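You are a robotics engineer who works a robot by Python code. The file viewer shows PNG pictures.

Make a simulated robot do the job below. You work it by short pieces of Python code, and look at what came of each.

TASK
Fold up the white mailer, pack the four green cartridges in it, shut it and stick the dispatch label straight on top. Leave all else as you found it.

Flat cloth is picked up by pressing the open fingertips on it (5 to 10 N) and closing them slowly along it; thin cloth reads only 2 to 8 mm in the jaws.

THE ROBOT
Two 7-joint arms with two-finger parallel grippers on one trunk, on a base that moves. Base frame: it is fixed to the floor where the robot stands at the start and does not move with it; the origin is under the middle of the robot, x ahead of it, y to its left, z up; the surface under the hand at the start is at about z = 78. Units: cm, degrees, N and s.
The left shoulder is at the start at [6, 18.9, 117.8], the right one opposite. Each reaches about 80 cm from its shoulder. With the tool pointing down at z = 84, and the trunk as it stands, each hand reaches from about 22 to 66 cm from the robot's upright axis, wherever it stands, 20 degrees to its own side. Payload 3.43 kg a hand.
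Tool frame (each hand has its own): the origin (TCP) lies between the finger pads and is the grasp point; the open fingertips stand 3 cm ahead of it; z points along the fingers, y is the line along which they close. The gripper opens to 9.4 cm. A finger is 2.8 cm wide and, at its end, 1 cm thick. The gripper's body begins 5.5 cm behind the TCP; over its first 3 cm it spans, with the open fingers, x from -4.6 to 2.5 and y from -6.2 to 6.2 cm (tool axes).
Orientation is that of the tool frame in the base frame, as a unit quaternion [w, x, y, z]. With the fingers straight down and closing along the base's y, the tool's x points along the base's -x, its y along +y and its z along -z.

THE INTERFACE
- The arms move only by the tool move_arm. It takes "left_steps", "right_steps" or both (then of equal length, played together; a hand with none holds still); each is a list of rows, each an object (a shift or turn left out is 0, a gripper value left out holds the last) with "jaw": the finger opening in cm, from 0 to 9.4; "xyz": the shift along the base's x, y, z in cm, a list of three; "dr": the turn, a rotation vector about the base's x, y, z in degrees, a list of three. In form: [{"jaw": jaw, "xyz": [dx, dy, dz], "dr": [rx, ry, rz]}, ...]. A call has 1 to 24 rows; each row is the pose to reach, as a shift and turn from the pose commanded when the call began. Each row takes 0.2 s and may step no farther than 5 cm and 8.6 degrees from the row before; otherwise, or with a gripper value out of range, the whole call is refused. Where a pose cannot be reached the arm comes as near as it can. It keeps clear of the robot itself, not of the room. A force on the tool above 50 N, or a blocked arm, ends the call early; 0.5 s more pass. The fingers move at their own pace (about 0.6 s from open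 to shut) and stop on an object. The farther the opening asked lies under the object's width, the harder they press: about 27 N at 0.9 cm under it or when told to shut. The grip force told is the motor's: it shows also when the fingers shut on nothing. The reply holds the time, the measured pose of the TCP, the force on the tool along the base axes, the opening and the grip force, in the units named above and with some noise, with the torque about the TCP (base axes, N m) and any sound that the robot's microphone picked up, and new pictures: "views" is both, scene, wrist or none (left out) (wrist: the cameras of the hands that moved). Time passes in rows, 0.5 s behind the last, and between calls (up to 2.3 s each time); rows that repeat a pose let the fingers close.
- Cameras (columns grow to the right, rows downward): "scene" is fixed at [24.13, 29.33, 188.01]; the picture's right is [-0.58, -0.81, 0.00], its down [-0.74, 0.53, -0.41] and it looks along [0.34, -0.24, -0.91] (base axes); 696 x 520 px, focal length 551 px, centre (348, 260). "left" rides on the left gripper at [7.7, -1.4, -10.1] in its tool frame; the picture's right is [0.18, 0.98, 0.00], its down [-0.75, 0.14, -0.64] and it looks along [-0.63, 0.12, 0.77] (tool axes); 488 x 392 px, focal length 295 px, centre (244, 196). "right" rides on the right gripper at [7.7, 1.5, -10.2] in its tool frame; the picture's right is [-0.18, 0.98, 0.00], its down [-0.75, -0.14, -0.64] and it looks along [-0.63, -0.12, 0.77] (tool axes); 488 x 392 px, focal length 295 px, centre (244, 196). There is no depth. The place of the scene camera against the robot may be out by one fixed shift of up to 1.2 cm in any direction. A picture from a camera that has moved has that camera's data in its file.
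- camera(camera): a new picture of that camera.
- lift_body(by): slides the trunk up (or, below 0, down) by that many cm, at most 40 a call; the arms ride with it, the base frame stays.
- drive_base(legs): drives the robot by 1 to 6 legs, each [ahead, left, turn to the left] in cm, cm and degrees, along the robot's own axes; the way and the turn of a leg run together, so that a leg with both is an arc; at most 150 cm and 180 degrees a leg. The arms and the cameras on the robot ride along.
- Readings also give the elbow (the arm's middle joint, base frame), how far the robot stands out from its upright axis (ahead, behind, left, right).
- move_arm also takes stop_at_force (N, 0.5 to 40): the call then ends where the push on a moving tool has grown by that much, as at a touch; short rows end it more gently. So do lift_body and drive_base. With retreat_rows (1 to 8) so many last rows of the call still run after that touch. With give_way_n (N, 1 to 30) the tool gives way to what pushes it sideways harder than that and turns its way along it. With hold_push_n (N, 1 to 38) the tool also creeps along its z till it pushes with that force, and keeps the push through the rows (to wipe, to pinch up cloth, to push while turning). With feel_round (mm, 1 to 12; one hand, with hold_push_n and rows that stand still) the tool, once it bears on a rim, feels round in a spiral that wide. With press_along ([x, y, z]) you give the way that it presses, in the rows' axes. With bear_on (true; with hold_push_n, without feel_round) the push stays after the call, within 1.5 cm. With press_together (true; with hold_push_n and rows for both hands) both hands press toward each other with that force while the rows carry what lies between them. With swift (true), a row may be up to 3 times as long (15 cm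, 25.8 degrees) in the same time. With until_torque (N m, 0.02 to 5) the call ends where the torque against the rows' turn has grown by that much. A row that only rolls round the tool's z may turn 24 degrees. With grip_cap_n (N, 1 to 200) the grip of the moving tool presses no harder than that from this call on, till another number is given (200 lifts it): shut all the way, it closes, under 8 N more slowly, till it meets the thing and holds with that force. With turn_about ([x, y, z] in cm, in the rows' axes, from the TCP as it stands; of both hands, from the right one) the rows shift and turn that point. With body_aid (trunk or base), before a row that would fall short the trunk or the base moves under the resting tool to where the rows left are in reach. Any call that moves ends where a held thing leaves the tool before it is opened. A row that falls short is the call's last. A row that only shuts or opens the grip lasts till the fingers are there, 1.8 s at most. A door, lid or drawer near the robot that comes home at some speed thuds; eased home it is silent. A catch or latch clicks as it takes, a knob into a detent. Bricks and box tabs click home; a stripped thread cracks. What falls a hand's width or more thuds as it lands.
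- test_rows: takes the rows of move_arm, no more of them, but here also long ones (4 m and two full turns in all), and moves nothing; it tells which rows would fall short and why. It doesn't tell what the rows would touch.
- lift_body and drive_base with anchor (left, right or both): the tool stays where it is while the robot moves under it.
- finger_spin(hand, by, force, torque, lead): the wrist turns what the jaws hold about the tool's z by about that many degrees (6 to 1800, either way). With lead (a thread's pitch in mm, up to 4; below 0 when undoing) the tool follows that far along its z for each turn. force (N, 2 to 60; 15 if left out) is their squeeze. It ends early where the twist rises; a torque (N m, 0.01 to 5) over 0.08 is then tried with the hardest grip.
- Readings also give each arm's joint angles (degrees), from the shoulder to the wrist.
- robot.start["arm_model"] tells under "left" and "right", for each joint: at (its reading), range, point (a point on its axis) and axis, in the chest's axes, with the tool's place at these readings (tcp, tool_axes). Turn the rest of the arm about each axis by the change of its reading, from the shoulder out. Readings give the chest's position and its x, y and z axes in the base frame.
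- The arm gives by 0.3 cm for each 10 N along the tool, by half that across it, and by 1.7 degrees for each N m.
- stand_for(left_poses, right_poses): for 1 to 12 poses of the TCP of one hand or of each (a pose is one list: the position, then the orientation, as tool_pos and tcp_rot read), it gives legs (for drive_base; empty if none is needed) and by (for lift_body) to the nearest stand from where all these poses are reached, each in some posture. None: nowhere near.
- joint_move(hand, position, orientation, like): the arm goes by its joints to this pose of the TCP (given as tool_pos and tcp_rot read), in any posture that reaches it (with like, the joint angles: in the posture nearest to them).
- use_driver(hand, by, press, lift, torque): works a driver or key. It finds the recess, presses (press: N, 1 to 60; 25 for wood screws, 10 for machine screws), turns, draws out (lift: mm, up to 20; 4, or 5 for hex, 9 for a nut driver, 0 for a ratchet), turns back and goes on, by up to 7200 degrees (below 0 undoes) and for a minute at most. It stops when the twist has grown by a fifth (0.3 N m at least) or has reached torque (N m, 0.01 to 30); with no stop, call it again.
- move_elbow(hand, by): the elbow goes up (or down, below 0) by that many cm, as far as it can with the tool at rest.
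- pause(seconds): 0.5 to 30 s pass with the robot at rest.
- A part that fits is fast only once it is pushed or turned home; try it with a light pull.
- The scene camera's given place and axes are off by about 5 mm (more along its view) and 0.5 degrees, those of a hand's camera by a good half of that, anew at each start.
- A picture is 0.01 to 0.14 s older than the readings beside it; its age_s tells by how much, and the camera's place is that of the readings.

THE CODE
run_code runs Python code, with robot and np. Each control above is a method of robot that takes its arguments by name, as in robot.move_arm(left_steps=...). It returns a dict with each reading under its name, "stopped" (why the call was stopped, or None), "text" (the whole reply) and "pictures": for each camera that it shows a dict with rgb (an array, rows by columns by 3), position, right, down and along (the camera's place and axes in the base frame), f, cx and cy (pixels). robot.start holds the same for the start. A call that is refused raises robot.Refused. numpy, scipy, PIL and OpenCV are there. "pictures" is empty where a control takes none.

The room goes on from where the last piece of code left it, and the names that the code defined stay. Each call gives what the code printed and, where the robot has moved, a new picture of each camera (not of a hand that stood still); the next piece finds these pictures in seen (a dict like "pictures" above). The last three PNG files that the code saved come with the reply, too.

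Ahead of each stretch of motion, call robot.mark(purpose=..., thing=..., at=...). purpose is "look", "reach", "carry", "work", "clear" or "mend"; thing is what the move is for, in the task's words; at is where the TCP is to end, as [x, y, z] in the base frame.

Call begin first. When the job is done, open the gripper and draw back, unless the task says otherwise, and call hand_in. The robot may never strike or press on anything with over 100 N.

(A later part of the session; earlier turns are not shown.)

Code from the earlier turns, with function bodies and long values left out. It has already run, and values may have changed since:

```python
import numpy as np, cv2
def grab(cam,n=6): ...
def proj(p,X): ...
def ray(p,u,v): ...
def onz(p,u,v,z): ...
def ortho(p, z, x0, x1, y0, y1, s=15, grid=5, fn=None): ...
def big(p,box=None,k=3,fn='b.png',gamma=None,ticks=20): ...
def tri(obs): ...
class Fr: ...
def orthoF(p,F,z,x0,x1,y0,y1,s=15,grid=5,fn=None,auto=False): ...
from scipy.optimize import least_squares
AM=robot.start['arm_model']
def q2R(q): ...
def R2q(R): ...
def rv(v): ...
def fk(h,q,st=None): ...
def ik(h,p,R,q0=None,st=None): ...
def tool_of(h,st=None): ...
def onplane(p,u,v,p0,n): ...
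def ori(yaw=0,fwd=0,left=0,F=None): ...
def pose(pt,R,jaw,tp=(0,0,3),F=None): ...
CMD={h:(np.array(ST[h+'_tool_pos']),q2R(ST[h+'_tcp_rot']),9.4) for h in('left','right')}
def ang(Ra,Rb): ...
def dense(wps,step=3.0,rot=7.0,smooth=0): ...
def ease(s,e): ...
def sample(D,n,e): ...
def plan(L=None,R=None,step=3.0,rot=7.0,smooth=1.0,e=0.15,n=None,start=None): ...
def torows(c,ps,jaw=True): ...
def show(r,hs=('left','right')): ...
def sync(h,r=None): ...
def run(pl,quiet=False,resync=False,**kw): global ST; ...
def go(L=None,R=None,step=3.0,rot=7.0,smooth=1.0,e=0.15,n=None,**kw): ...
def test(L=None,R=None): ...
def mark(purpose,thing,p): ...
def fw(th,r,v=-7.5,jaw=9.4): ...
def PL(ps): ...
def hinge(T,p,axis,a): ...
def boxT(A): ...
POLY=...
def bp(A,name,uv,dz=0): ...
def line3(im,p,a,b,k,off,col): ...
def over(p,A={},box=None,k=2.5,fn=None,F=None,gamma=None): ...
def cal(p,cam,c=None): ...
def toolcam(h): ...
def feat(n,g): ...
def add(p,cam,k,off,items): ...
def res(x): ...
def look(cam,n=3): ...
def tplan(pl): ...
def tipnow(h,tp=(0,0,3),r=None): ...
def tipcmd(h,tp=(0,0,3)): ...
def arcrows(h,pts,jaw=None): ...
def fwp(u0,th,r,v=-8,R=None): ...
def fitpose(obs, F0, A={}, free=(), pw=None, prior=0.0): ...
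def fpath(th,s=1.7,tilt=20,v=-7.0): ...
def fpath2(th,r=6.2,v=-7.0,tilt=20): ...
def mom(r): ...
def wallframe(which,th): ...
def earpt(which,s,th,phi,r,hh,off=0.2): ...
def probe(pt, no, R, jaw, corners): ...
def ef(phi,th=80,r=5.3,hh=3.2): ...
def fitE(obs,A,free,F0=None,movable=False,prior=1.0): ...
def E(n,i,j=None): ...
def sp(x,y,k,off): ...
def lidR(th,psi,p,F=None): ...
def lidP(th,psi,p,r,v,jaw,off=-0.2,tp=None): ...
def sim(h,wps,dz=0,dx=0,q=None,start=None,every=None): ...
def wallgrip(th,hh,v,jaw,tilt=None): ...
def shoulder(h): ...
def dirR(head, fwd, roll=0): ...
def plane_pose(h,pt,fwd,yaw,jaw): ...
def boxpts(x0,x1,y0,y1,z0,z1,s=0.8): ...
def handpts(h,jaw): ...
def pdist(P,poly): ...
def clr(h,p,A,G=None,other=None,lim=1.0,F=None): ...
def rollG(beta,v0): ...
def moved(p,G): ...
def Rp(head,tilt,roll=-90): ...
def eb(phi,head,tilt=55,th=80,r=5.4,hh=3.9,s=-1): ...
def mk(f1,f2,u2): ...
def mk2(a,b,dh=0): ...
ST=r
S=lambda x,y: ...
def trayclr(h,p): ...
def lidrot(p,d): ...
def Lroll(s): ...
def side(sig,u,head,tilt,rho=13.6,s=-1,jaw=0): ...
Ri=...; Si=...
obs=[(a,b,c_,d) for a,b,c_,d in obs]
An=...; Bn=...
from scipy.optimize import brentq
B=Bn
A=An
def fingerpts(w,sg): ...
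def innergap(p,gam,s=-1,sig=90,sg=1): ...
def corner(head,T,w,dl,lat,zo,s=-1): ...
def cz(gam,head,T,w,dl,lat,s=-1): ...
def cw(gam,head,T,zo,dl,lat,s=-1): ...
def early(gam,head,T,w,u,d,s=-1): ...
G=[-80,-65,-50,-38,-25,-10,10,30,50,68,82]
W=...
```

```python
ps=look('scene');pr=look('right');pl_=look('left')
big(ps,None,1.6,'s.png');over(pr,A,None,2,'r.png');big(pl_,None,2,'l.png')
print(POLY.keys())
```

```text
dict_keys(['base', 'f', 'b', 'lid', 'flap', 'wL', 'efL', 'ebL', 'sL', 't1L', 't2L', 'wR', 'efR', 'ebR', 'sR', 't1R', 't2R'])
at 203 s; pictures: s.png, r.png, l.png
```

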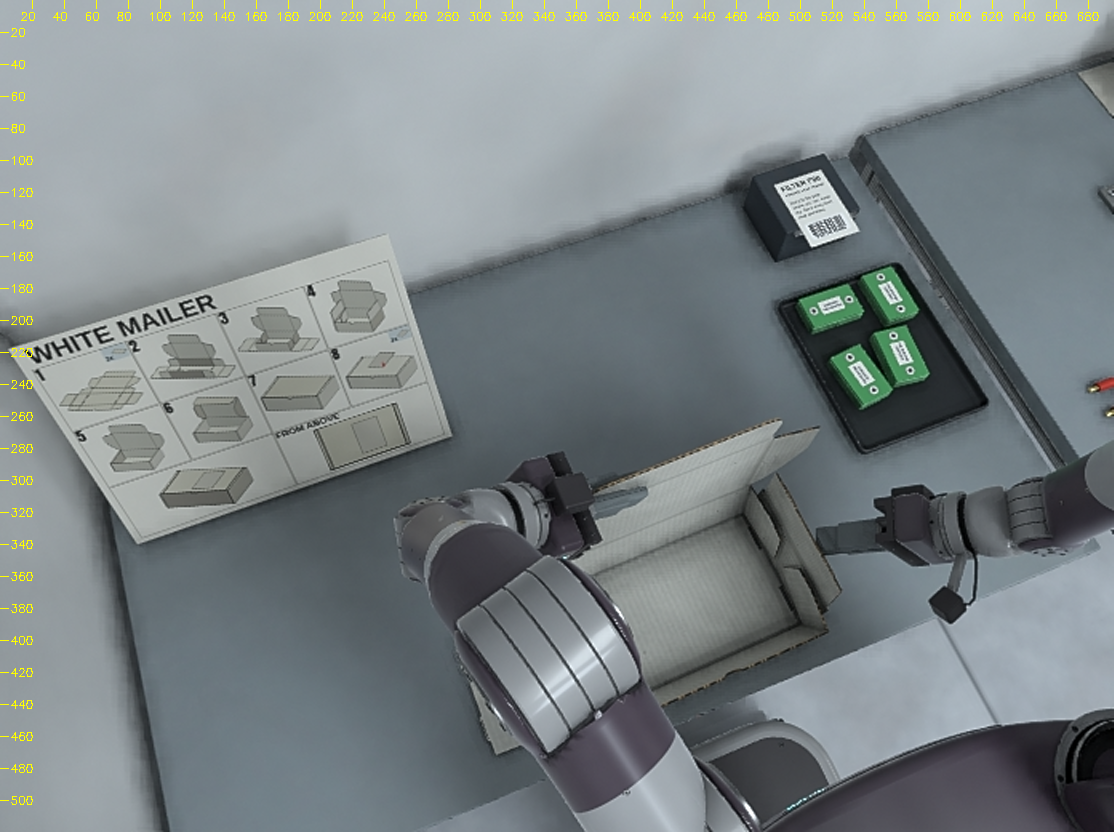

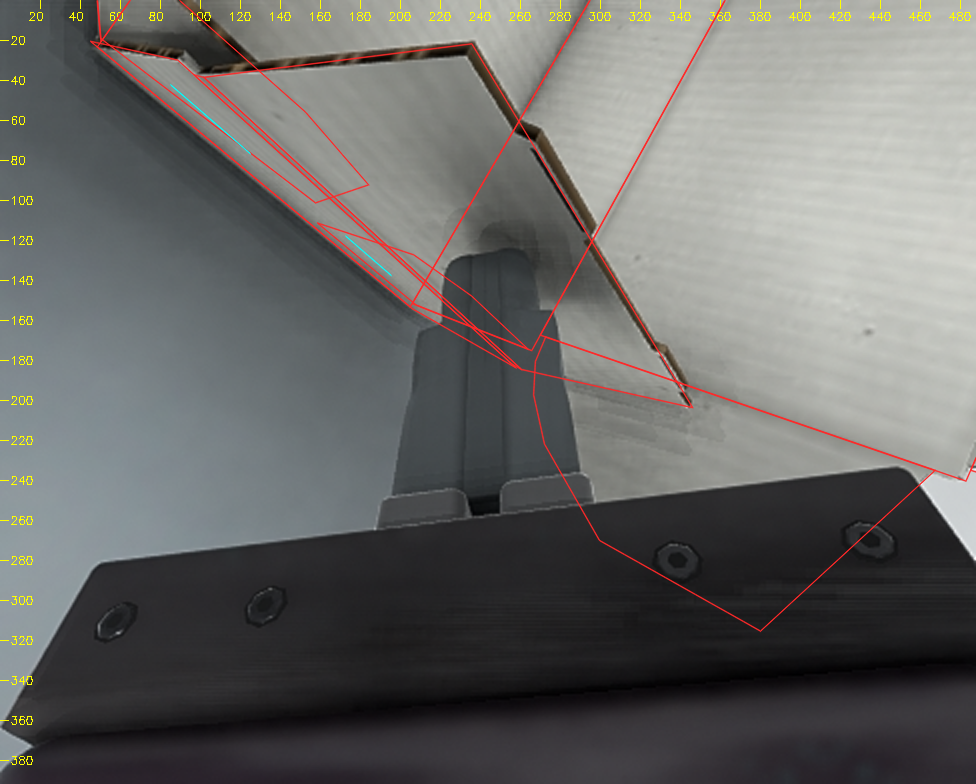

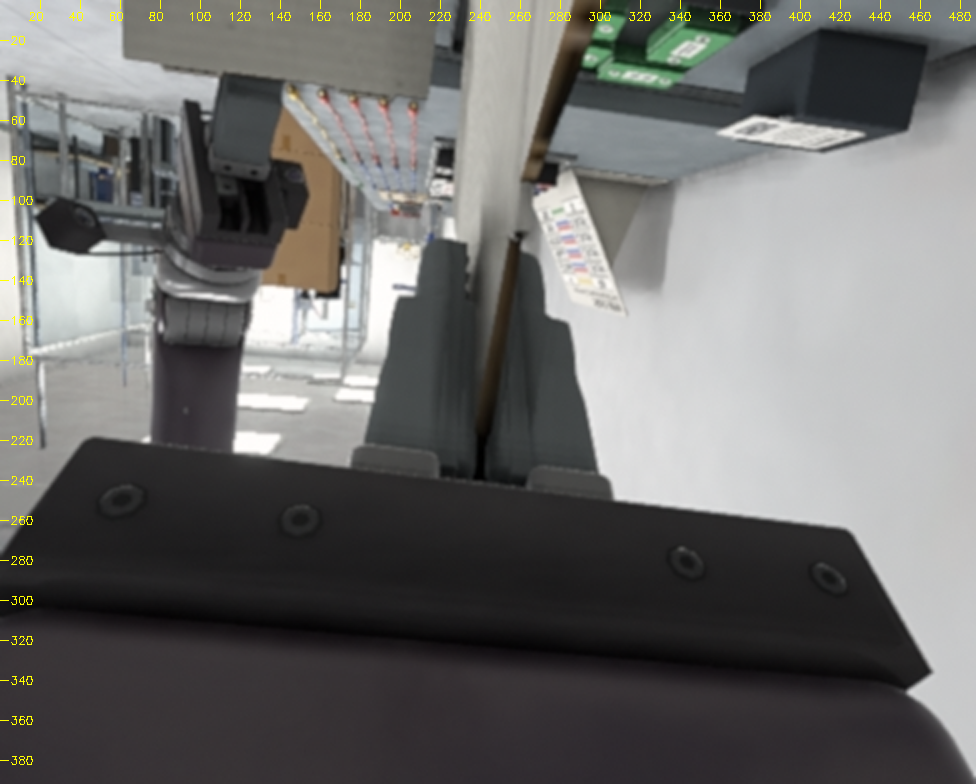

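```python
np.set_printoptions(precision=2,suppress=True)
for g,w in zip(G,W):
    j=w[2]/2
    o=B.l(w[0]+w[1]@np.array([0,-j,3]));i=B.l(w[0]+w[1]@np.array([0,j,3]))
    print(g,'y- tip',o,'y+ tip',i,'jaw %.1f'%w[2],'x',B.dl(w[1][:,0]),'y',B.dl(w[1][:,1]),'z',B.dl(w[1][:,2]), np.round(innergap(w,g,-1,90,1),2))
print(tipnow('right'),tipnow('left'))
show(ST)
print(POLY['t2R'],POLY['efR'],POLY['f'],POLY['sR'])
```

```text
-80 y- tip [ -3.19 -14.35  11.75] y+ tip [ -2.   -12.65  13.91] jaw 3.0 x [-0.82  0.57 -0.  ] y [0.4  0.57 0.72] z [ 0.41  0.59 -0.69] [ 0.    6.   -2.91]
-65 y- tip [ -5.87 -14.98   8.72] y+ tip [ -2.44 -11.18  13.5 ] jaw 7.0 x [-0.74  0.67 -0.  ] y [0.49 0.54 0.68] z [ 0.46  0.51 -0.73] [-0.    6.   -3.19]
-50 y- tip [ -8.52 -14.42   7.17] y+ tip [-3.09 -9.53 13.09] jaw 9.4 x [-0.67  0.74 -0.  ] y [0.58 0.52 0.63] z [ 0.47  0.42 -0.78] [-0.    6.   -4.03]
-38 y- tip [ -9.98 -13.     7.05] y+ tip [-4.16 -8.12 12.57] jaw 9.4 x [-0.64  0.77 -0.  ] y [0.62 0.52 0.59] z [ 0.45  0.38 -0.81] [-0.    6.62 -5.06]
-25 y- tip [ -8.87 -12.46   5.93] y+ tip [-2.9  -7.45 11.18] jaw 9.4 x [-0.64  0.77 -0.  ] y [0.64 0.53 0.56] z [ 0.43  0.36 -0.83] [-0.    6.38 -3.8 ]
-10 y- tip [ -8.41 -12.47   4.95] y+ tip [-2.11 -7.18  9.5 ] jaw 9.4 x [-0.64  0.77 -0.  ] y [0.67 0.56 0.48] z [ 0.37  0.31 -0.87] [ 0.    6.03 -3.01]
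10 y- tip [ -8.31 -12.51   4.27] y+ tip [-1.77 -7.03  7.71] jaw 9.2 x [-0.64  0.77 -0.  ] y [0.71 0.6  0.37] z [ 0.29  0.24 -0.93] [ 0.    3.86 -0.87]
30 y- tip [ -8.31 -12.51   4.26] y+ tip [-2.06 -7.27  6.29] jaw 8.4 x [-0.64  0.77 -0.  ] y [0.74 0.62 0.24] z [ 0.19  0.16 -0.97] [ 0.    3.97 -1.16]
50 y- tip [ -8.31 -12.51   4.05] y+ tip [-2.83 -7.92  4.92] jaw 7.2 x [-0.64  0.77 -0.  ] y [0.76 0.64 0.12] z [ 0.09  0.08 -0.99] [ 0.    4.19 -1.93]
68 y- tip [ -8.31 -12.51   2.2 ] y+ tip [-3.35 -8.35  2.54] jaw 6.5 x [-0.64  0.77 -0.  ] y [0.76 0.64 0.05] z [ 0.04  0.03 -1.  ] [ 0.    5.88 -2.45]
82 y- tip [ -8.31 -12.51   1.8 ] y+ tip [-4.94 -9.69  1.88] jaw 4.4 x [-0.64  0.77 -0.  ] y [0.77 0.64 0.02] z [ 0.01  0.01 -1.  ] [-0.    6.05 -4.04]
[ -1.42 -14.22  13.  ] [ 9.17  4.58 24.22]
left t203.0 tip [ 9.17  4.58 24.22] err [ 0.01 -0.25 -0.13] 0.4deg F [1.28 2.04 4.5 ] T [-0.43  0.09 -0.22] jaw 0.65 26.9
right t203.0 tip [ -1.42 -14.22  13.  ] err [-0.04 -0.03 -0.07] 0.4deg F [-0.35 -1.62  1.  ] T [-0.02 -0.01  0.02] jaw 0.0 21.3
   > right joints allow a turn about the tool's z of: [90.0, -290.0]
[(-7.7, -20.65), (-7.4, -28.05), (7.4, -28.05), (7.7, -20.65)] [(-8.200000000000001, -12.2), (-8.25, -19.65), (-13.75, -19.65), (-14.95, -17.2), (-15.25, -12.2)] [(-7.9, -12.2), (-15.45, -12.2), (-15.45, 12.2), (-7.9, 12.2)] [(-8.1, -12.4), (-8.1, -20.05), (8.1, -20.05), (8.1, -12.4)]
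at 203 s; pictures: none, as the robot has not moved
```

```python
mark('work','white mailer, right inner wall',W[-1])
pl=plan(R=W[:4],step=1.5,rot=4)
if tplan(pl): r=run(pl)
ps=look('scene');pr=look('right')
A1={**A,'sR':90,'t1R':26,'t2R':26}
over(ps,A1,(400,240,600,420),4,'s.png');over(pr,A1,None,2,'r.png')
```

```text
8 every row is in reach
right t205.1 tip [ -7.09 -10.73   9.88] err [-0.03 -0.19  0.06] 0.4deg F [ 0.62 -1.81  0.5 ] T [ 0.07 -0.02 -0.1 ] jaw 9.37 0.1
   > right joints allow a turn about the tool's z of: [90.0, -260.0]
at 205 s; pictures: scene, right, s.png, r.png
```

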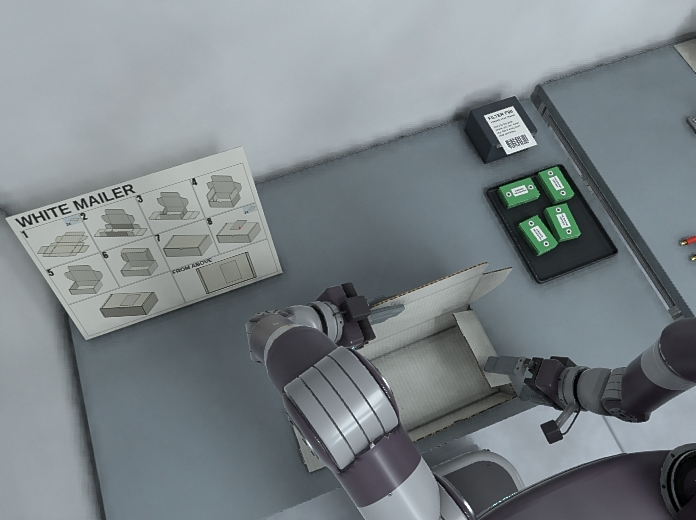

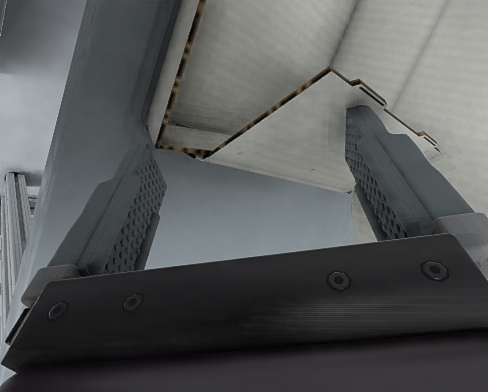

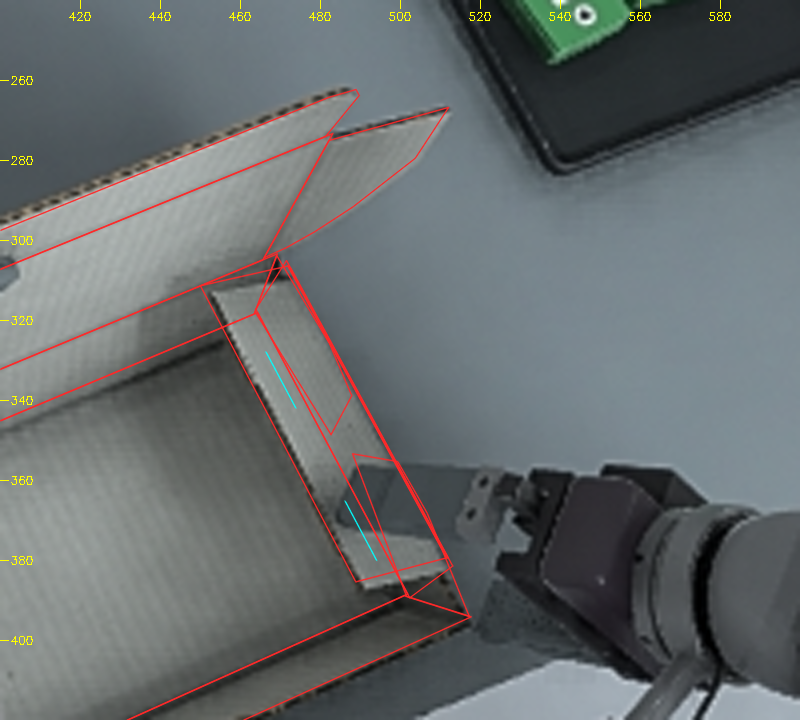

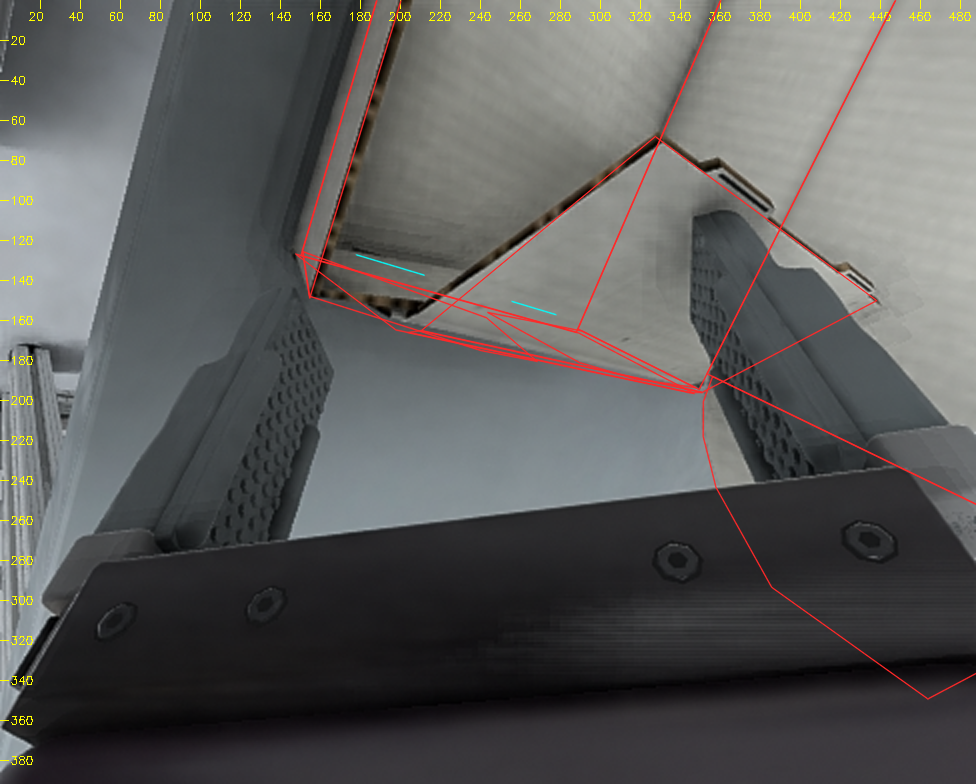

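```python
pl=plan(R=W[4:7],step=1.0,rot=3)
if tplan(pl): r=run(pl)
show(r,['left'])
ps=look('scene');pr=look('right')
A1={**A,'f':88,'sR':90,'t1R':50,'t2R':50}
over(ps,A1,(400,240,600,420),4,'s.png');over(pr,A1,None,2,'r.png')
```

```text
7 every row is in reach
right t206.9 tip [-5.05 -9.84  6.21] err [-0.02 -0.09  0.21] 0.4deg F [-2.71 -1.14  5.  ] T [ 0.12 -0.2   0.01] jaw 9.37 0.0
   > right joints allow a turn about the tool's z of: [90.0, -300.0]
left t206.9 tip [ 9.19  4.68 24.19] err [ 0.02 -0.16 -0.16] 0.1deg F [0.91 0.93 5.8 ] T [ 0.15  0.03 -0.09] jaw 0.65 27.2
   > right joints allow a turn about the tool's z of: [90.0, -300.0]
at 207 s; pictures: scene, right, s.png, r.png
```

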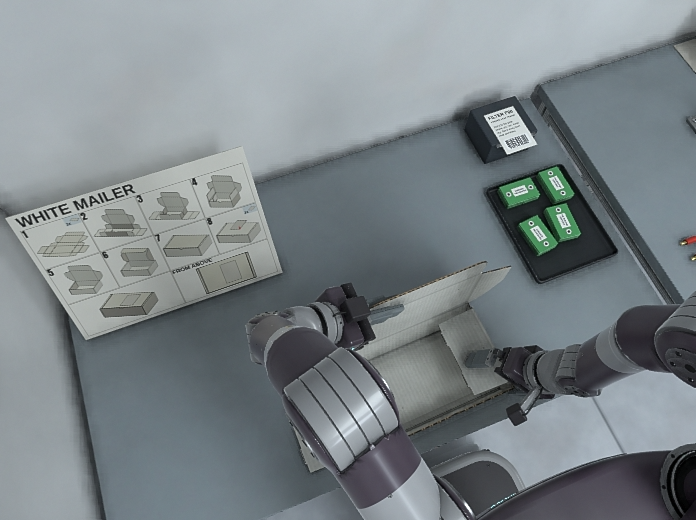

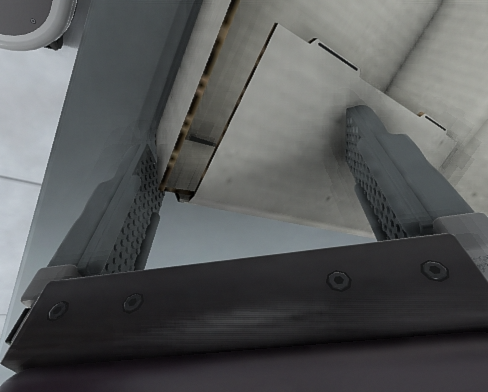

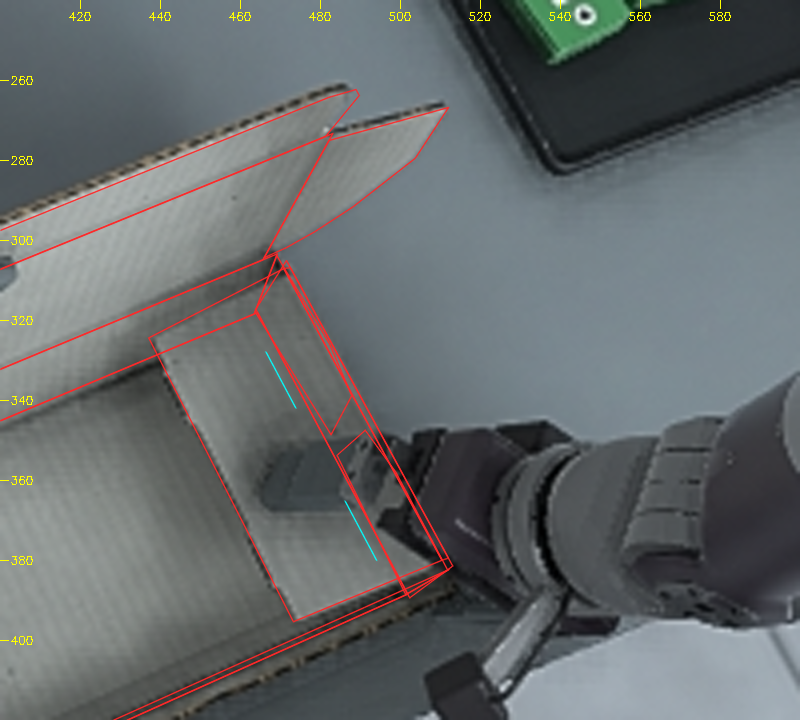

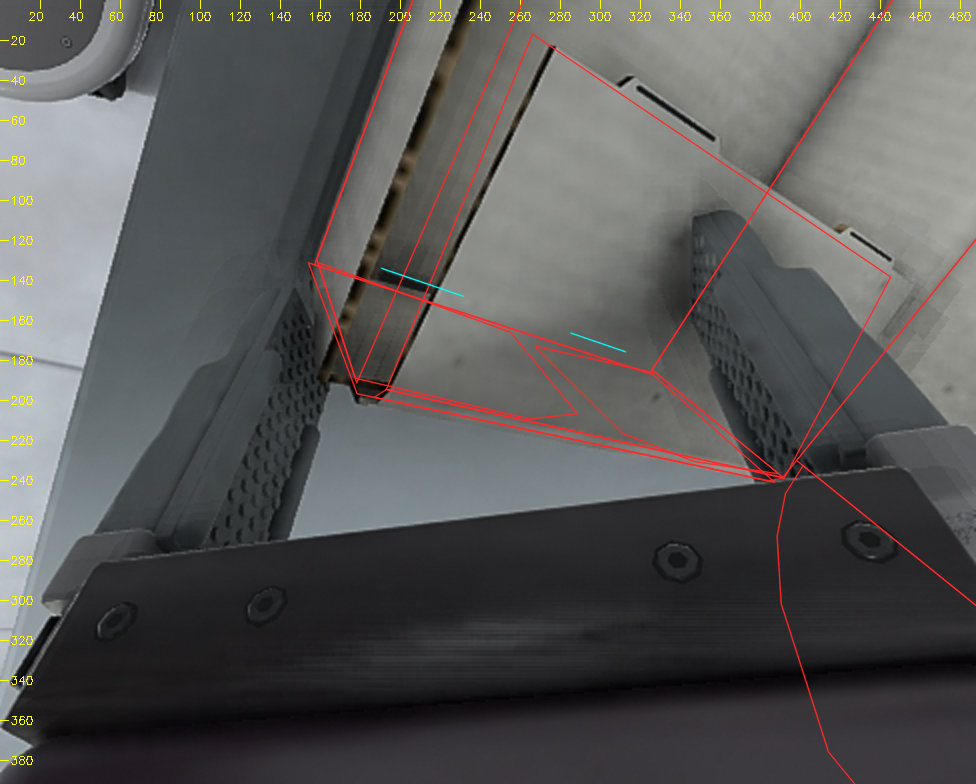

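```python
pl=plan(R=W[7:10],step=0.8,rot=3)
if tplan(pl): r=run(pl)
show(r,['left'])
ps=look('scene');pr=look('right')
A1={**A,'f':88,'sR':90,'t1R':79,'t2R':79}
over(ps,A1,(400,240,600,420),4,'s.png');over(pr,A1,None,2,'r.png')
```

```text
9 every row is in reach
right t209.1 tip [ -5.91 -10.27   3.32] err [-0.12  0.13  0.94] 1.1deg F [-5.77  5.45 22.6 ] T [ 0.25 -0.33  0.27] jaw 6.74 7.1
   > right joints allow a turn about the tool's z of: [90.0, -360.0]
left t209.1 tip [ 9.2   4.71 24.29] err [ 0.03 -0.13 -0.05] 0.2deg F [ 0.22 -2.31  5.3 ] T [ 0.07  0.12 -0.11] jaw 0.65 26.3
   > right joints allow a turn about the tool's z of: [90.0, -360.0]
at 209 s; pictures: scene, right, s.png, r.png
```

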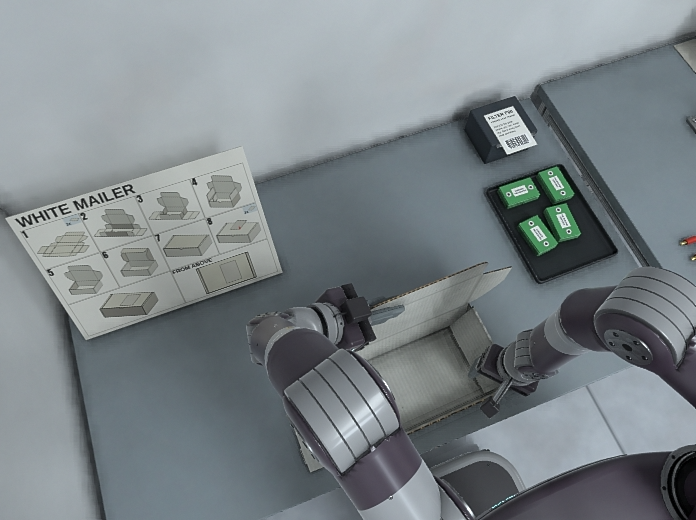

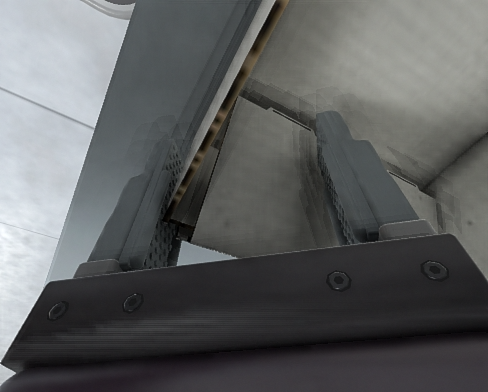

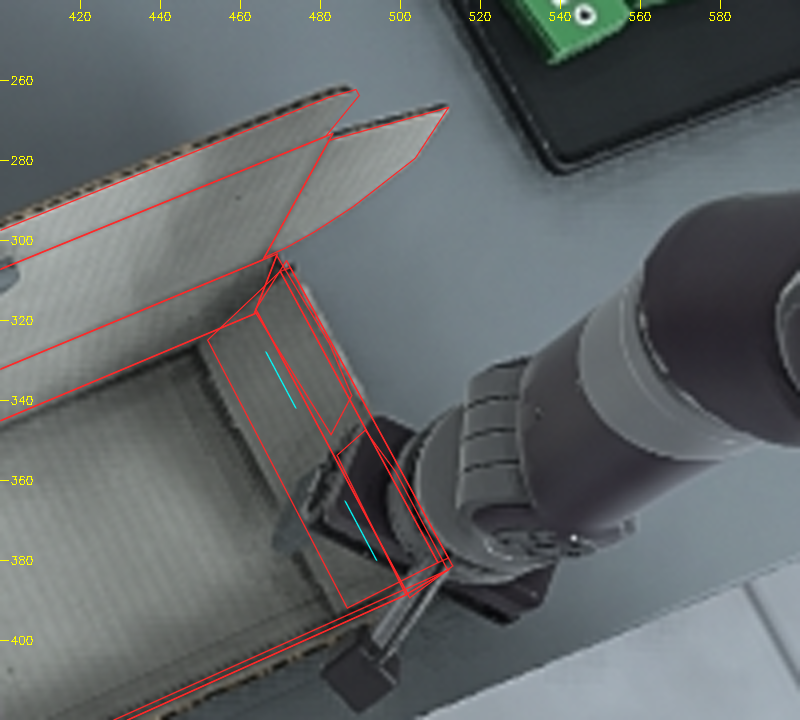

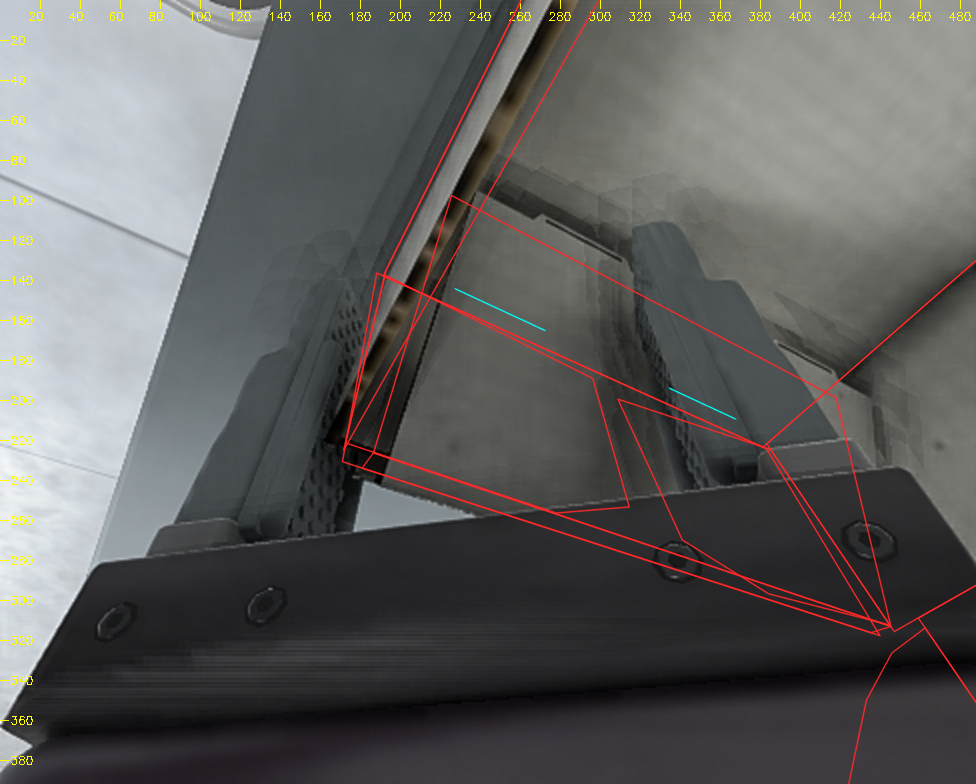

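```python
pr=look('right',6);ps=look('scene',6)
big(pr,(140,60,340,280),4.5,'r.png',gamma='auto');big(ps,(420,280,540,420),7,'s.png',gamma='auto')
big(pr,(150,190,230,260),12,'r2.png',gamma='auto',ticks=10)
```

```text
at 209 s; pictures: r.png, s.png, r2.png
```

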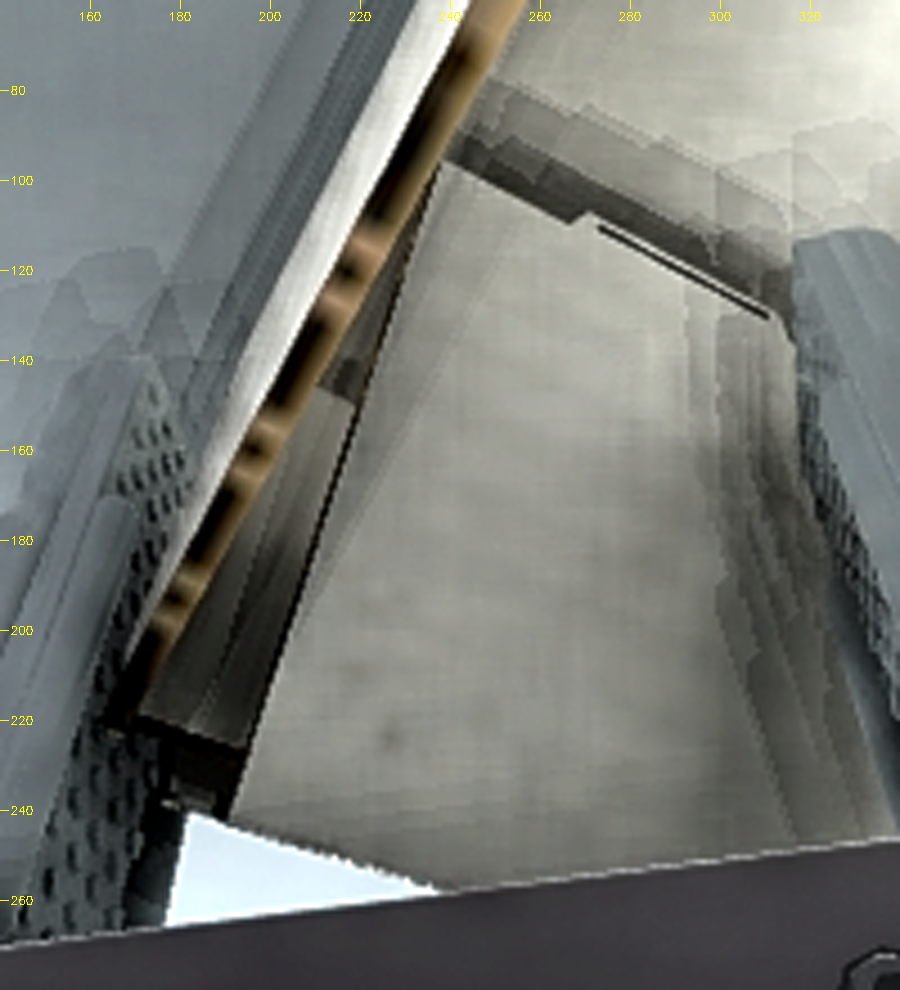

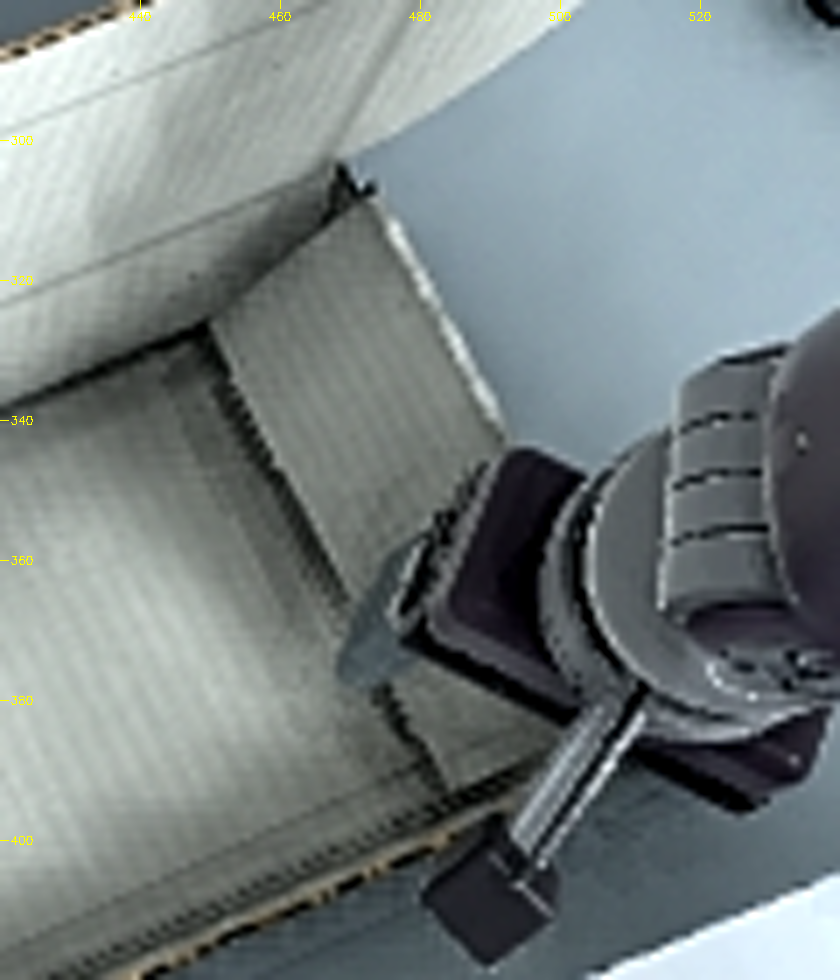

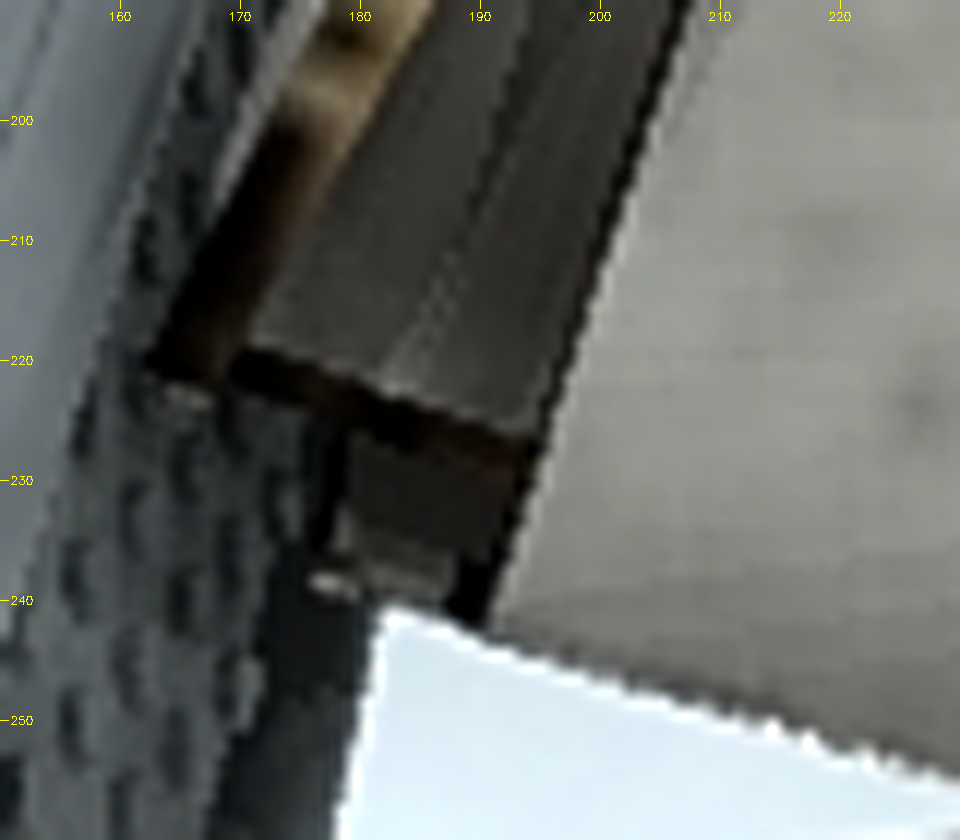

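```python
obs=[(pr,'t2R',(-7.4,-28.05),(237.5,95.5)),(pr,'t2R',(-7.7,-20.65),(190,242)),(pr,'sR',(-8.1,-20.05),(177.5,237)),(pr,'f',(-15.45,-12.2),(166.5,220)),
(pr,'f',[(-15.45,-12.2),(-15.45,12.2)],(250,60)),(pr,'t2R',[(-7.4,-28.05),(7.4,-28.05)],(266,109.5)),(pr,'t2R',[(-7.4,-28.05),(7.4,-28.05)],(400,186)),
(pr,'t2R',[(-7.7,-20.65),(7.7,-20.65)],(238,257)),(pr,'base',[(-7.9,-12.2),(-7.9,12.2)],(233,60)),
(ps,'t2R',(7.4,-28.05),(450,326)),(ps,'t2R',(7.7,-20.65),(472.5,308.5))]
F1,A1=fitE(obs,{**A,'f':84,'sR':88,'t1R':70,'t2R':80},['f','sR','t1R','t2R'],movable=True,prior=3)
over(pr,A1,(140,60,440,280),3.5,'r.png',F=F1)
print(clr('right',(*tool_of('right',ST),6.74),A1,F=F1))
for sg in (1,-1):
    t,Rt=tool_of('right',ST);print(F1.l(fingerpts(6.74,sg)@Rt.T+t)[[0,8,16,21]])
```

```text
shift [0.24 0.15 0.25] {'f': 83.6, 'sR': 87.6, 't1R': 43.4, 't2R': 108.4} res [-0.9  0.1 -1.1 -0.4 -1.2 -0.9 -0.9 -0.4 -0.8 -1.4  2.7  0.  -2.7 -1.
 -2.3 -1.4 -3.3]
{'f+/t2R': 0.2, 'f-/f': 0.3, 'f-/efR': 0.3, 'f-/sR': 0.5, 'f-/t1R': 0.8}
[[-2.73 -9.28  3.55]
 [-4.54 -7.15  3.55]
 [-3.28 -9.36  6.72]
 [-4.71 -7.68  6.72]]
[[ -7.85 -13.64   3.09]
 [ -9.66 -11.51   3.09]
 [ -8.02 -13.39   6.3 ]
 [ -9.45 -11.71   6.3 ]]
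at 209 s; pictures: r.png
```

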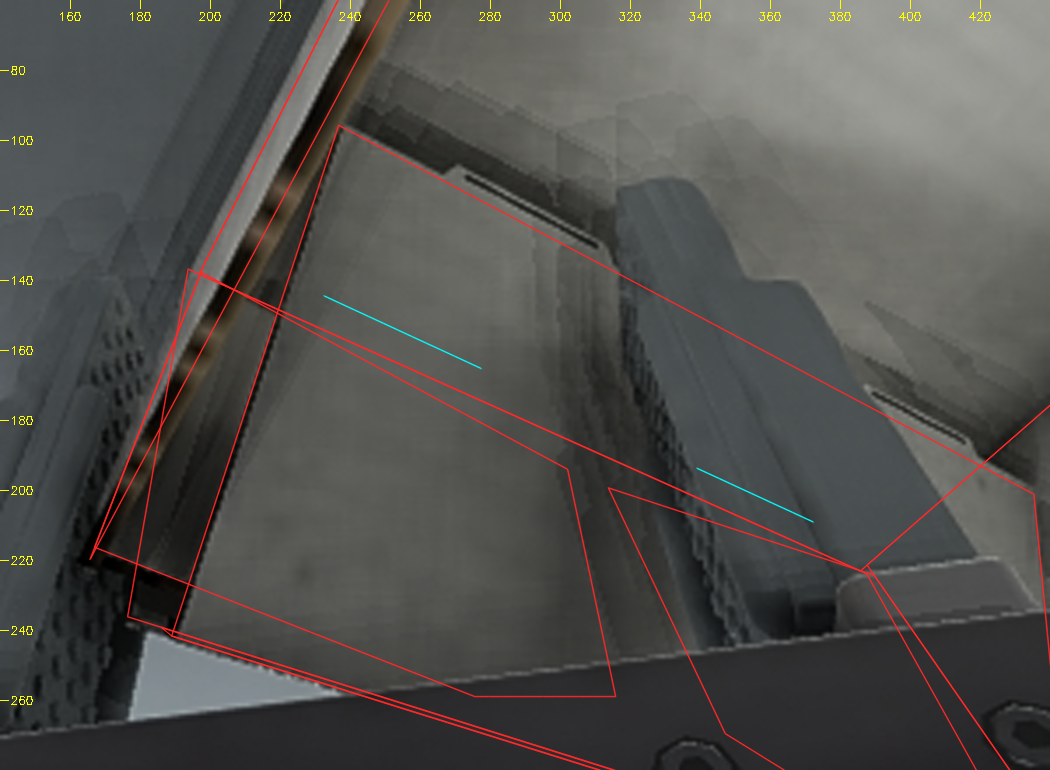

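```python
Bold=B
t,Rt=tool_of('right',ST)
def cl(p,part,names,AA,F):
    T=boxT(AA);P=F.l(handpts('right',p[2])[part]@p[1].T+p[0])
    return min(pdist(P@np.linalg.inv(T[n])[:3,:3].T+np.linalg.inv(T[n])[:3,3],POLY[n]).min() for n in names)
c0=cl((t,Rt,6.74),'f-',['f','efR','sR','t1R'],A1,F1);print(c0, B.l(t+Rt@np.array([-1.4,3.37,3])))
W2=[]
for head,ui,vi,zi,T in((40,-2.5,-9.0,3.6,3),(52,-2.0,-8.95,3.5,2),(65,-1.6,-8.9,3.4,1),(78,-1.3,-8.85,3.3,0),(90,-1.1,-8.8,3.2,0)):
    mk=lambda w:pose([ui,vi,zi],Rp(head,T,-90),w,(-1.4,w/2,3))
    ws=np.arange(8.5,3,-0.05);cs=[cl(mk(w),'f-',['f','efR','sR','t1R'],A1,F1) for w in ws]
    w=ws[np.argmax(np.array(cs)<(c0+0.15 if head<70 else 0.15))];W2.append(mk(w))
    print(head,round(w,2),B.l(mk(w)[0]),clr('right',mk(w),A1,F=F1,other=CMD['left']))
pl=plan(R=W2,step=0.8,rot=5);tplan(pl)
```

```text
0.32312558922392964 [-2.45 -9.14  3.55]
40 6.95 [ -6.18 -10.26   6.41] {'f+/t2R': 0.4, 'f-/f': 0.5, 'f-/efR': 0.5, 'f-/sR': 0.5, 'f-/t1R': 0.9}
52 7.0 [ -5.32 -10.93   6.38] {'f+/t2R': 0.4, 'f-/f': 0.6, 'f-/efR': 0.6, 'f-/sR': 0.5, 'f-/t1R': 0.8}
65 6.05 [ -4.17 -11.1    6.35] {'f+/t2R': 0.4, 'f-/efR': 0.9, 'f-/sR': 0.5, 'f-/t1R': 0.5, 'f-/t2R': 0.9}
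78 4.8 [ -3.17 -10.91   6.3 ] {'f+/t2R': 0.3, 'f-/efR': 0.6, 'f-/sR': 0.1, 'f-/t1R': 0.2, 'f-/t2R': 0.6}
90 4.15 [ -2.5  -10.87   6.2 ] {'f+/t2R': 0.3, 'f-/efR': 0.5, 'f-/sR': 0.1, 'f-/t1R': 0.2, 'f-/t2R': 0.6}
14 right hand would fall short: row 10, 11, 12, 13, 14 (row 10: the arm can't take that pose from this posture; short by 0.4 cm and 5.0 degrees; another posture of the arm reaches the last pose; with body_aid the robot looks for a place from which the rows are in reach)
at 209 s; pictures: scene
```

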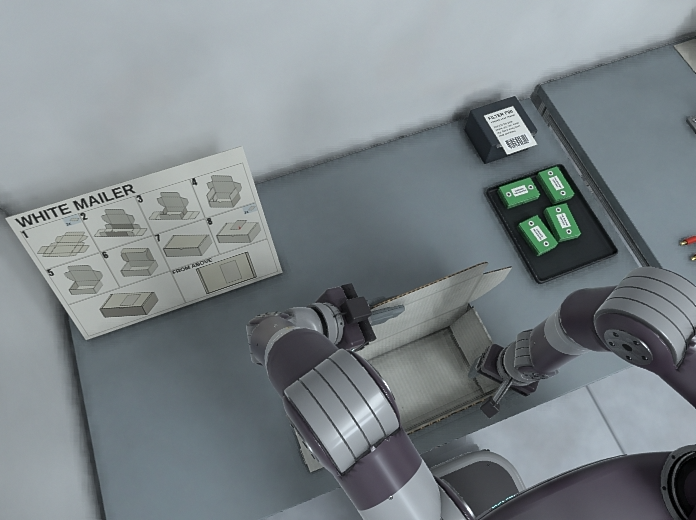

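```python
print(ST['right_joint angles'],ST['left_joint angles'])
m=robot.start['arm_model']['right'];print([(j['range']) for j in (m['joints'] if 'joints' in m else m) ] if isinstance(m,(list,)) or 'joints' in m else m.keys())
q=sim('right',W2)
print(ST['text'])
```

```text
[-24.7, 30.9, 40.1, 107.3, -32.9, -2.4, 105.5] [15.6, 49.8, -5.2, 106.3, -114.2, -71.5, 26.4]
dict_keys(['at', 'range', 'point', 'axis', 'slides', 'tcp', 'tool_axes'])
[-25.  34.  36. 110. -33.  -2. 107.] err 0.0 J6 [ -7. -11.  27.] elb [-11. -13.  54.]
[-23.  41.  24. 115. -42.  -2. 102.] err 0.0 J6 [ -6. -11.  27.] elb [ -9. -13.  54.]
[-22.  53.   2. 125. -54.  -1.  99.] err 0.0 J6 [ -4. -11.  27.] elb [ -8. -13.  54.]
[ -22.   61.  -12.  130. -139.   -1.  172.] err 0.4 J6 [ -3. -11.  27.] elb [ -7. -12.  54.]
[ -22.   62.  -12.  129. -152.   -2.  172.] err 0.5 J6 [ -3. -11.  27.] elb [ -7. -13.  53.]
time_s: 209.1
left_tool_pos: [43.3, 6.59, 103.69]
left_tcp_rot: [0.342, 0.678, 0.523, -0.388]
left_wrist_force: [-0.3, -2.3, 5.3]
left_still pressing with: 7
left_ft_torque: [0.09, 0.1, -0.11]
left_opening: 0.65
left_grip_force: 26.3
left_joint angles: [15.6, 49.8, -5.2, 106.3, -114.2, -71.5, 26.4]
left_elbow: [30.52, 23.83, 135.13]
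right_tool_pos: [24.53, -7.32, 84.31]
right_tcp_rot: [0.018, 0.517, 0.855, 0.029]
right_wrist_force: [-4.4, 6.6, 22.6]
right_ft_torque: [0.17, -0.38, 0.27]
right_opening: 6.74
right_grip_force: 7.1
right_joint angles: [-24.7, 30.9, 40.1, 107.3, -32.9, -2.4, 105.5]
right_elbow: [19.21, -9.22, 131.55]
right joints allow a turn about the tool's z of: [90.0, -360.0]
trunk travel left (down, up): [-73.0, 26.0]
robot x, y, heading: [-5.98, 6.86, -14.4]
stands out: [52.0, 25.1, 35.6, 27.4]
chest position: [-5.92, 6.7, 116.06]
chest axes: [[0.9683, -0.2498, 0.0008], [0.2498, 0.9683, -0.0012], [-0.0004, 0.0013, 1.0]]
at 209 s; pictures: none, as the robot has not moved
```

```python
print(AM['right']['range'])
def strad(head,fw,T=0): return B.R@rv([0,-fw,0])@B.R.T@Rp(head,T,-90)
for FW in (8,14):
    W2=[]
    for head,ui,vi,zi,T,fw in((40,-2.5,-9.0,3.6,3,0),(52,-1.8,-8.95,3.6,2,.35),(65,-1.0,-8.9,3.6,1,.7),(78,-0.3,-8.9,3.6,0,.9),(90,0.2,-8.9,3.6,0,1)):
        mk=lambda w:pose([ui,vi,zi],strad(head,fw*FW,T),w,(-1.4,w/2,3))
        ws=np.arange(8.5,3,-0.05);cs=[cl(mk(w),'f-',['f','efR','sR','t1R'],A1,F1) for w in ws]
        w=ws[np.argmax(np.array(cs)<(c0+0.15 if head<70 else 0.2))];W2.append(mk(w))
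        print(head,round(w,2),B.l(mk(w)[0]),clr('right',mk(w),A1,F=F1,other=CMD['left']))
    pl=plan(R=W2,step=0.8,rot=5);tplan(pl);sim('right',W2)
```

```text
[[-129.0, 129.0], [-18.0, 155.0], [-26.0, 95.0], [2.0, 147.0], [-164.0, 164.0], [-115.0, 55.0], [-172.0, 172.0]]
40 6.95 [ -6.18 -10.26   6.41] {'f+/t2R': 0.4, 'f-/f': 0.5, 'f-/efR': 0.5, 'f-/sR': 0.5, 'f-/t1R': 0.9}
52 7.0 [ -5.26 -10.93   6.31] {'f+/t2R': 0.4, 'f-/f': 0.5, 'f-/efR': 0.5, 'f-/sR': 0.5, 'f-/t1R': 0.8}
65 6.05 [ -3.84 -11.1    6.28] {'f+/t2R': 0.5, 'f-/efR': 0.9, 'f-/sR': 0.5, 'f-/t1R': 0.5, 'f-/t2R': 0.9}
78 4.8 [ -2.53 -10.96   6.34] {'f+/t2R': 0.5, 'f-/efR': 0.6, 'f-/sR': 0.2, 'f-/t1R': 0.2, 'f-/t2R': 0.6}
90 4.1 [ -1.6  -10.95   6.38] {'f+/t2R': 0.3, 'f-/efR': 0.5, 'f-/sR': 0.2, 'f-/t1R': 0.2, 'f-/t2R': 0.6}
14 every row is in reach
[-25.  34.  36. 110. -33.  -2. 107.] err 0.0 J6 [ -7. -11.  27.] elb [-11. -13.  54.]
[-24.  28.  46. 102. -39.  -0. 100.] err 0.0 J6 [ -7. -11.  27.] elb [-12. -13.  53.]
[-23.  25.  51.  97. -47.   2.  94.] err 0.0 J6 [ -6. -11.  27.] elb [-12. -14.  53.]
[-24.  26.  50.  95. -53.   3.  87.] err 0.0 J6 [ -5. -11.  27.] elb [-12. -14.  53.]
[-23.  28.  48.  95. -59.   3.  81.] err 0.0 J6 [ -4. -11.  27.] elb [-12. -14.  53.]
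40 6.95 [ -6.18 -10.26   6.41] {'f+/t2R': 0.4, 'f-/f': 0.5, 'f-/efR': 0.5, 'f-/sR': 0.5, 'f-/t1R': 0.9}
52 6.95 [ -5.34 -10.91   6.18] {'f+/t2R': 0.4, 'f-/f': 0.5, 'f-/efR': 0.5, 'f-/sR': 0.4, 'f-/t1R': 0.8}
65 6.05 [ -4.03 -11.1    6.07] {'f+/t2R': 0.5, 'f-/efR': 0.9, 'f-/sR': 0.5, 'f-/t1R': 0.5, 'f-/t2R': 0.9}
78 4.8 [ -2.78 -10.96   6.12] {'f+/t2R': 0.5, 'f-/efR': 0.6, 'f-/sR': 0.2, 'f-/t1R': 0.2, 'f-/t2R': 0.6}
90 4.1 [ -1.88 -10.95   6.17] {'f+/t2R': 0.1, 'f-/efR': 0.6, 'f-/sR': 0.2, 'f-/t1R': 0.2, 'f-/t2R': 0.6}
14 every row is in reach
[-25.  34.  36. 110. -33.  -2. 107.] err 0.0 J6 [ -7. -11.  27.] elb [-11. -13.  54.]
[-25.  19.  59.  94. -40.   1. 101.] err 0.0 J6 [ -8. -11.  27.] elb [-14. -14.  53.]
[-25.  10.  74.  83. -50.   4.  98.] err 0.0 J6 [ -8. -11.  26.] elb [-16. -15.  52.]
[-25.   9.  78.  79. -57.   6.  92.] err 0.0 J6 [ -7. -11.  26.] elb [-17. -15.  51.]
[-25.   9.  78.  77. -64.   6.  87.] err 0.0 J6 [ -7. -11.  26.] elb [-17. -15.  51.]
at 209 s; pictures: scene
```

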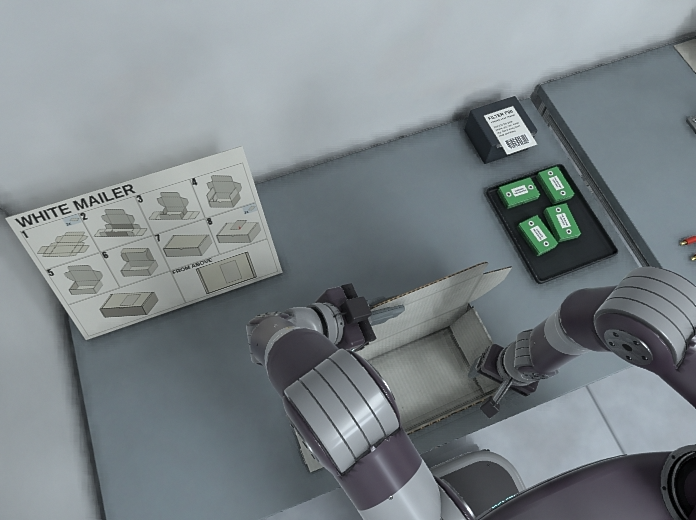

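```python
FW=8;W2=[]
for head,ui,vi,zi,T,fw in((40,-2.5,-9.0,3.6,3,0),(52,-1.8,-8.95,3.6,2,.35),(65,-1.0,-8.9,3.6,1,.7),(78,-0.3,-8.9,3.6,0,.9),(90,0.2,-8.9,3.6,0,1)):
    mk=lambda w:pose([ui,vi,zi],strad(head,fw*FW,T),w,(-1.4,w/2,3))
    ws=np.arange(8.5,3,-0.05);cs=[cl(mk(w),'f-',['f','efR','sR','t1R'],A1,F1) for w in ws]
    w=ws[np.argmax(np.array(cs)<(c0+0.15 if head<70 else 0.2))];W2.append(mk(w))
mark('work','white mailer, right inner wall',W2[-1])
pl=plan(R=W2,step=0.8,rot=5)
if tplan(pl): r=run(pl)
show(r,['left'])
ps=look('scene');pr=look('right',5)
over(ps,A1,(400,240,600,420),4,'s.png',F=F1);over(pr,A1,None,2,'r.png',F=F1)
```

```text
14 every row is in reach
right t212.9 tip [ -1.18 -11.02   3.54] err [ 0.02 -0.07  0.13] 0.3deg F [-1.98 -0.76  1.  ] T [ 0.03  0.08 -0.02] jaw 4.48 1.4
   > right joints allow a turn about the tool's z of: [140.0, -350.0]
left t212.9 tip [ 9.35  4.77 24.37] err [ 0.16 -0.07  0.03] 0.4deg F [0.37 1.52 6.8 ] T [ 0.05 -0.06  0.22] jaw 0.65 27.0
   > right joints allow a turn about the tool's z of: [140.0, -350.0]
at 213 s; pictures: scene, right, s.png, r.png
```

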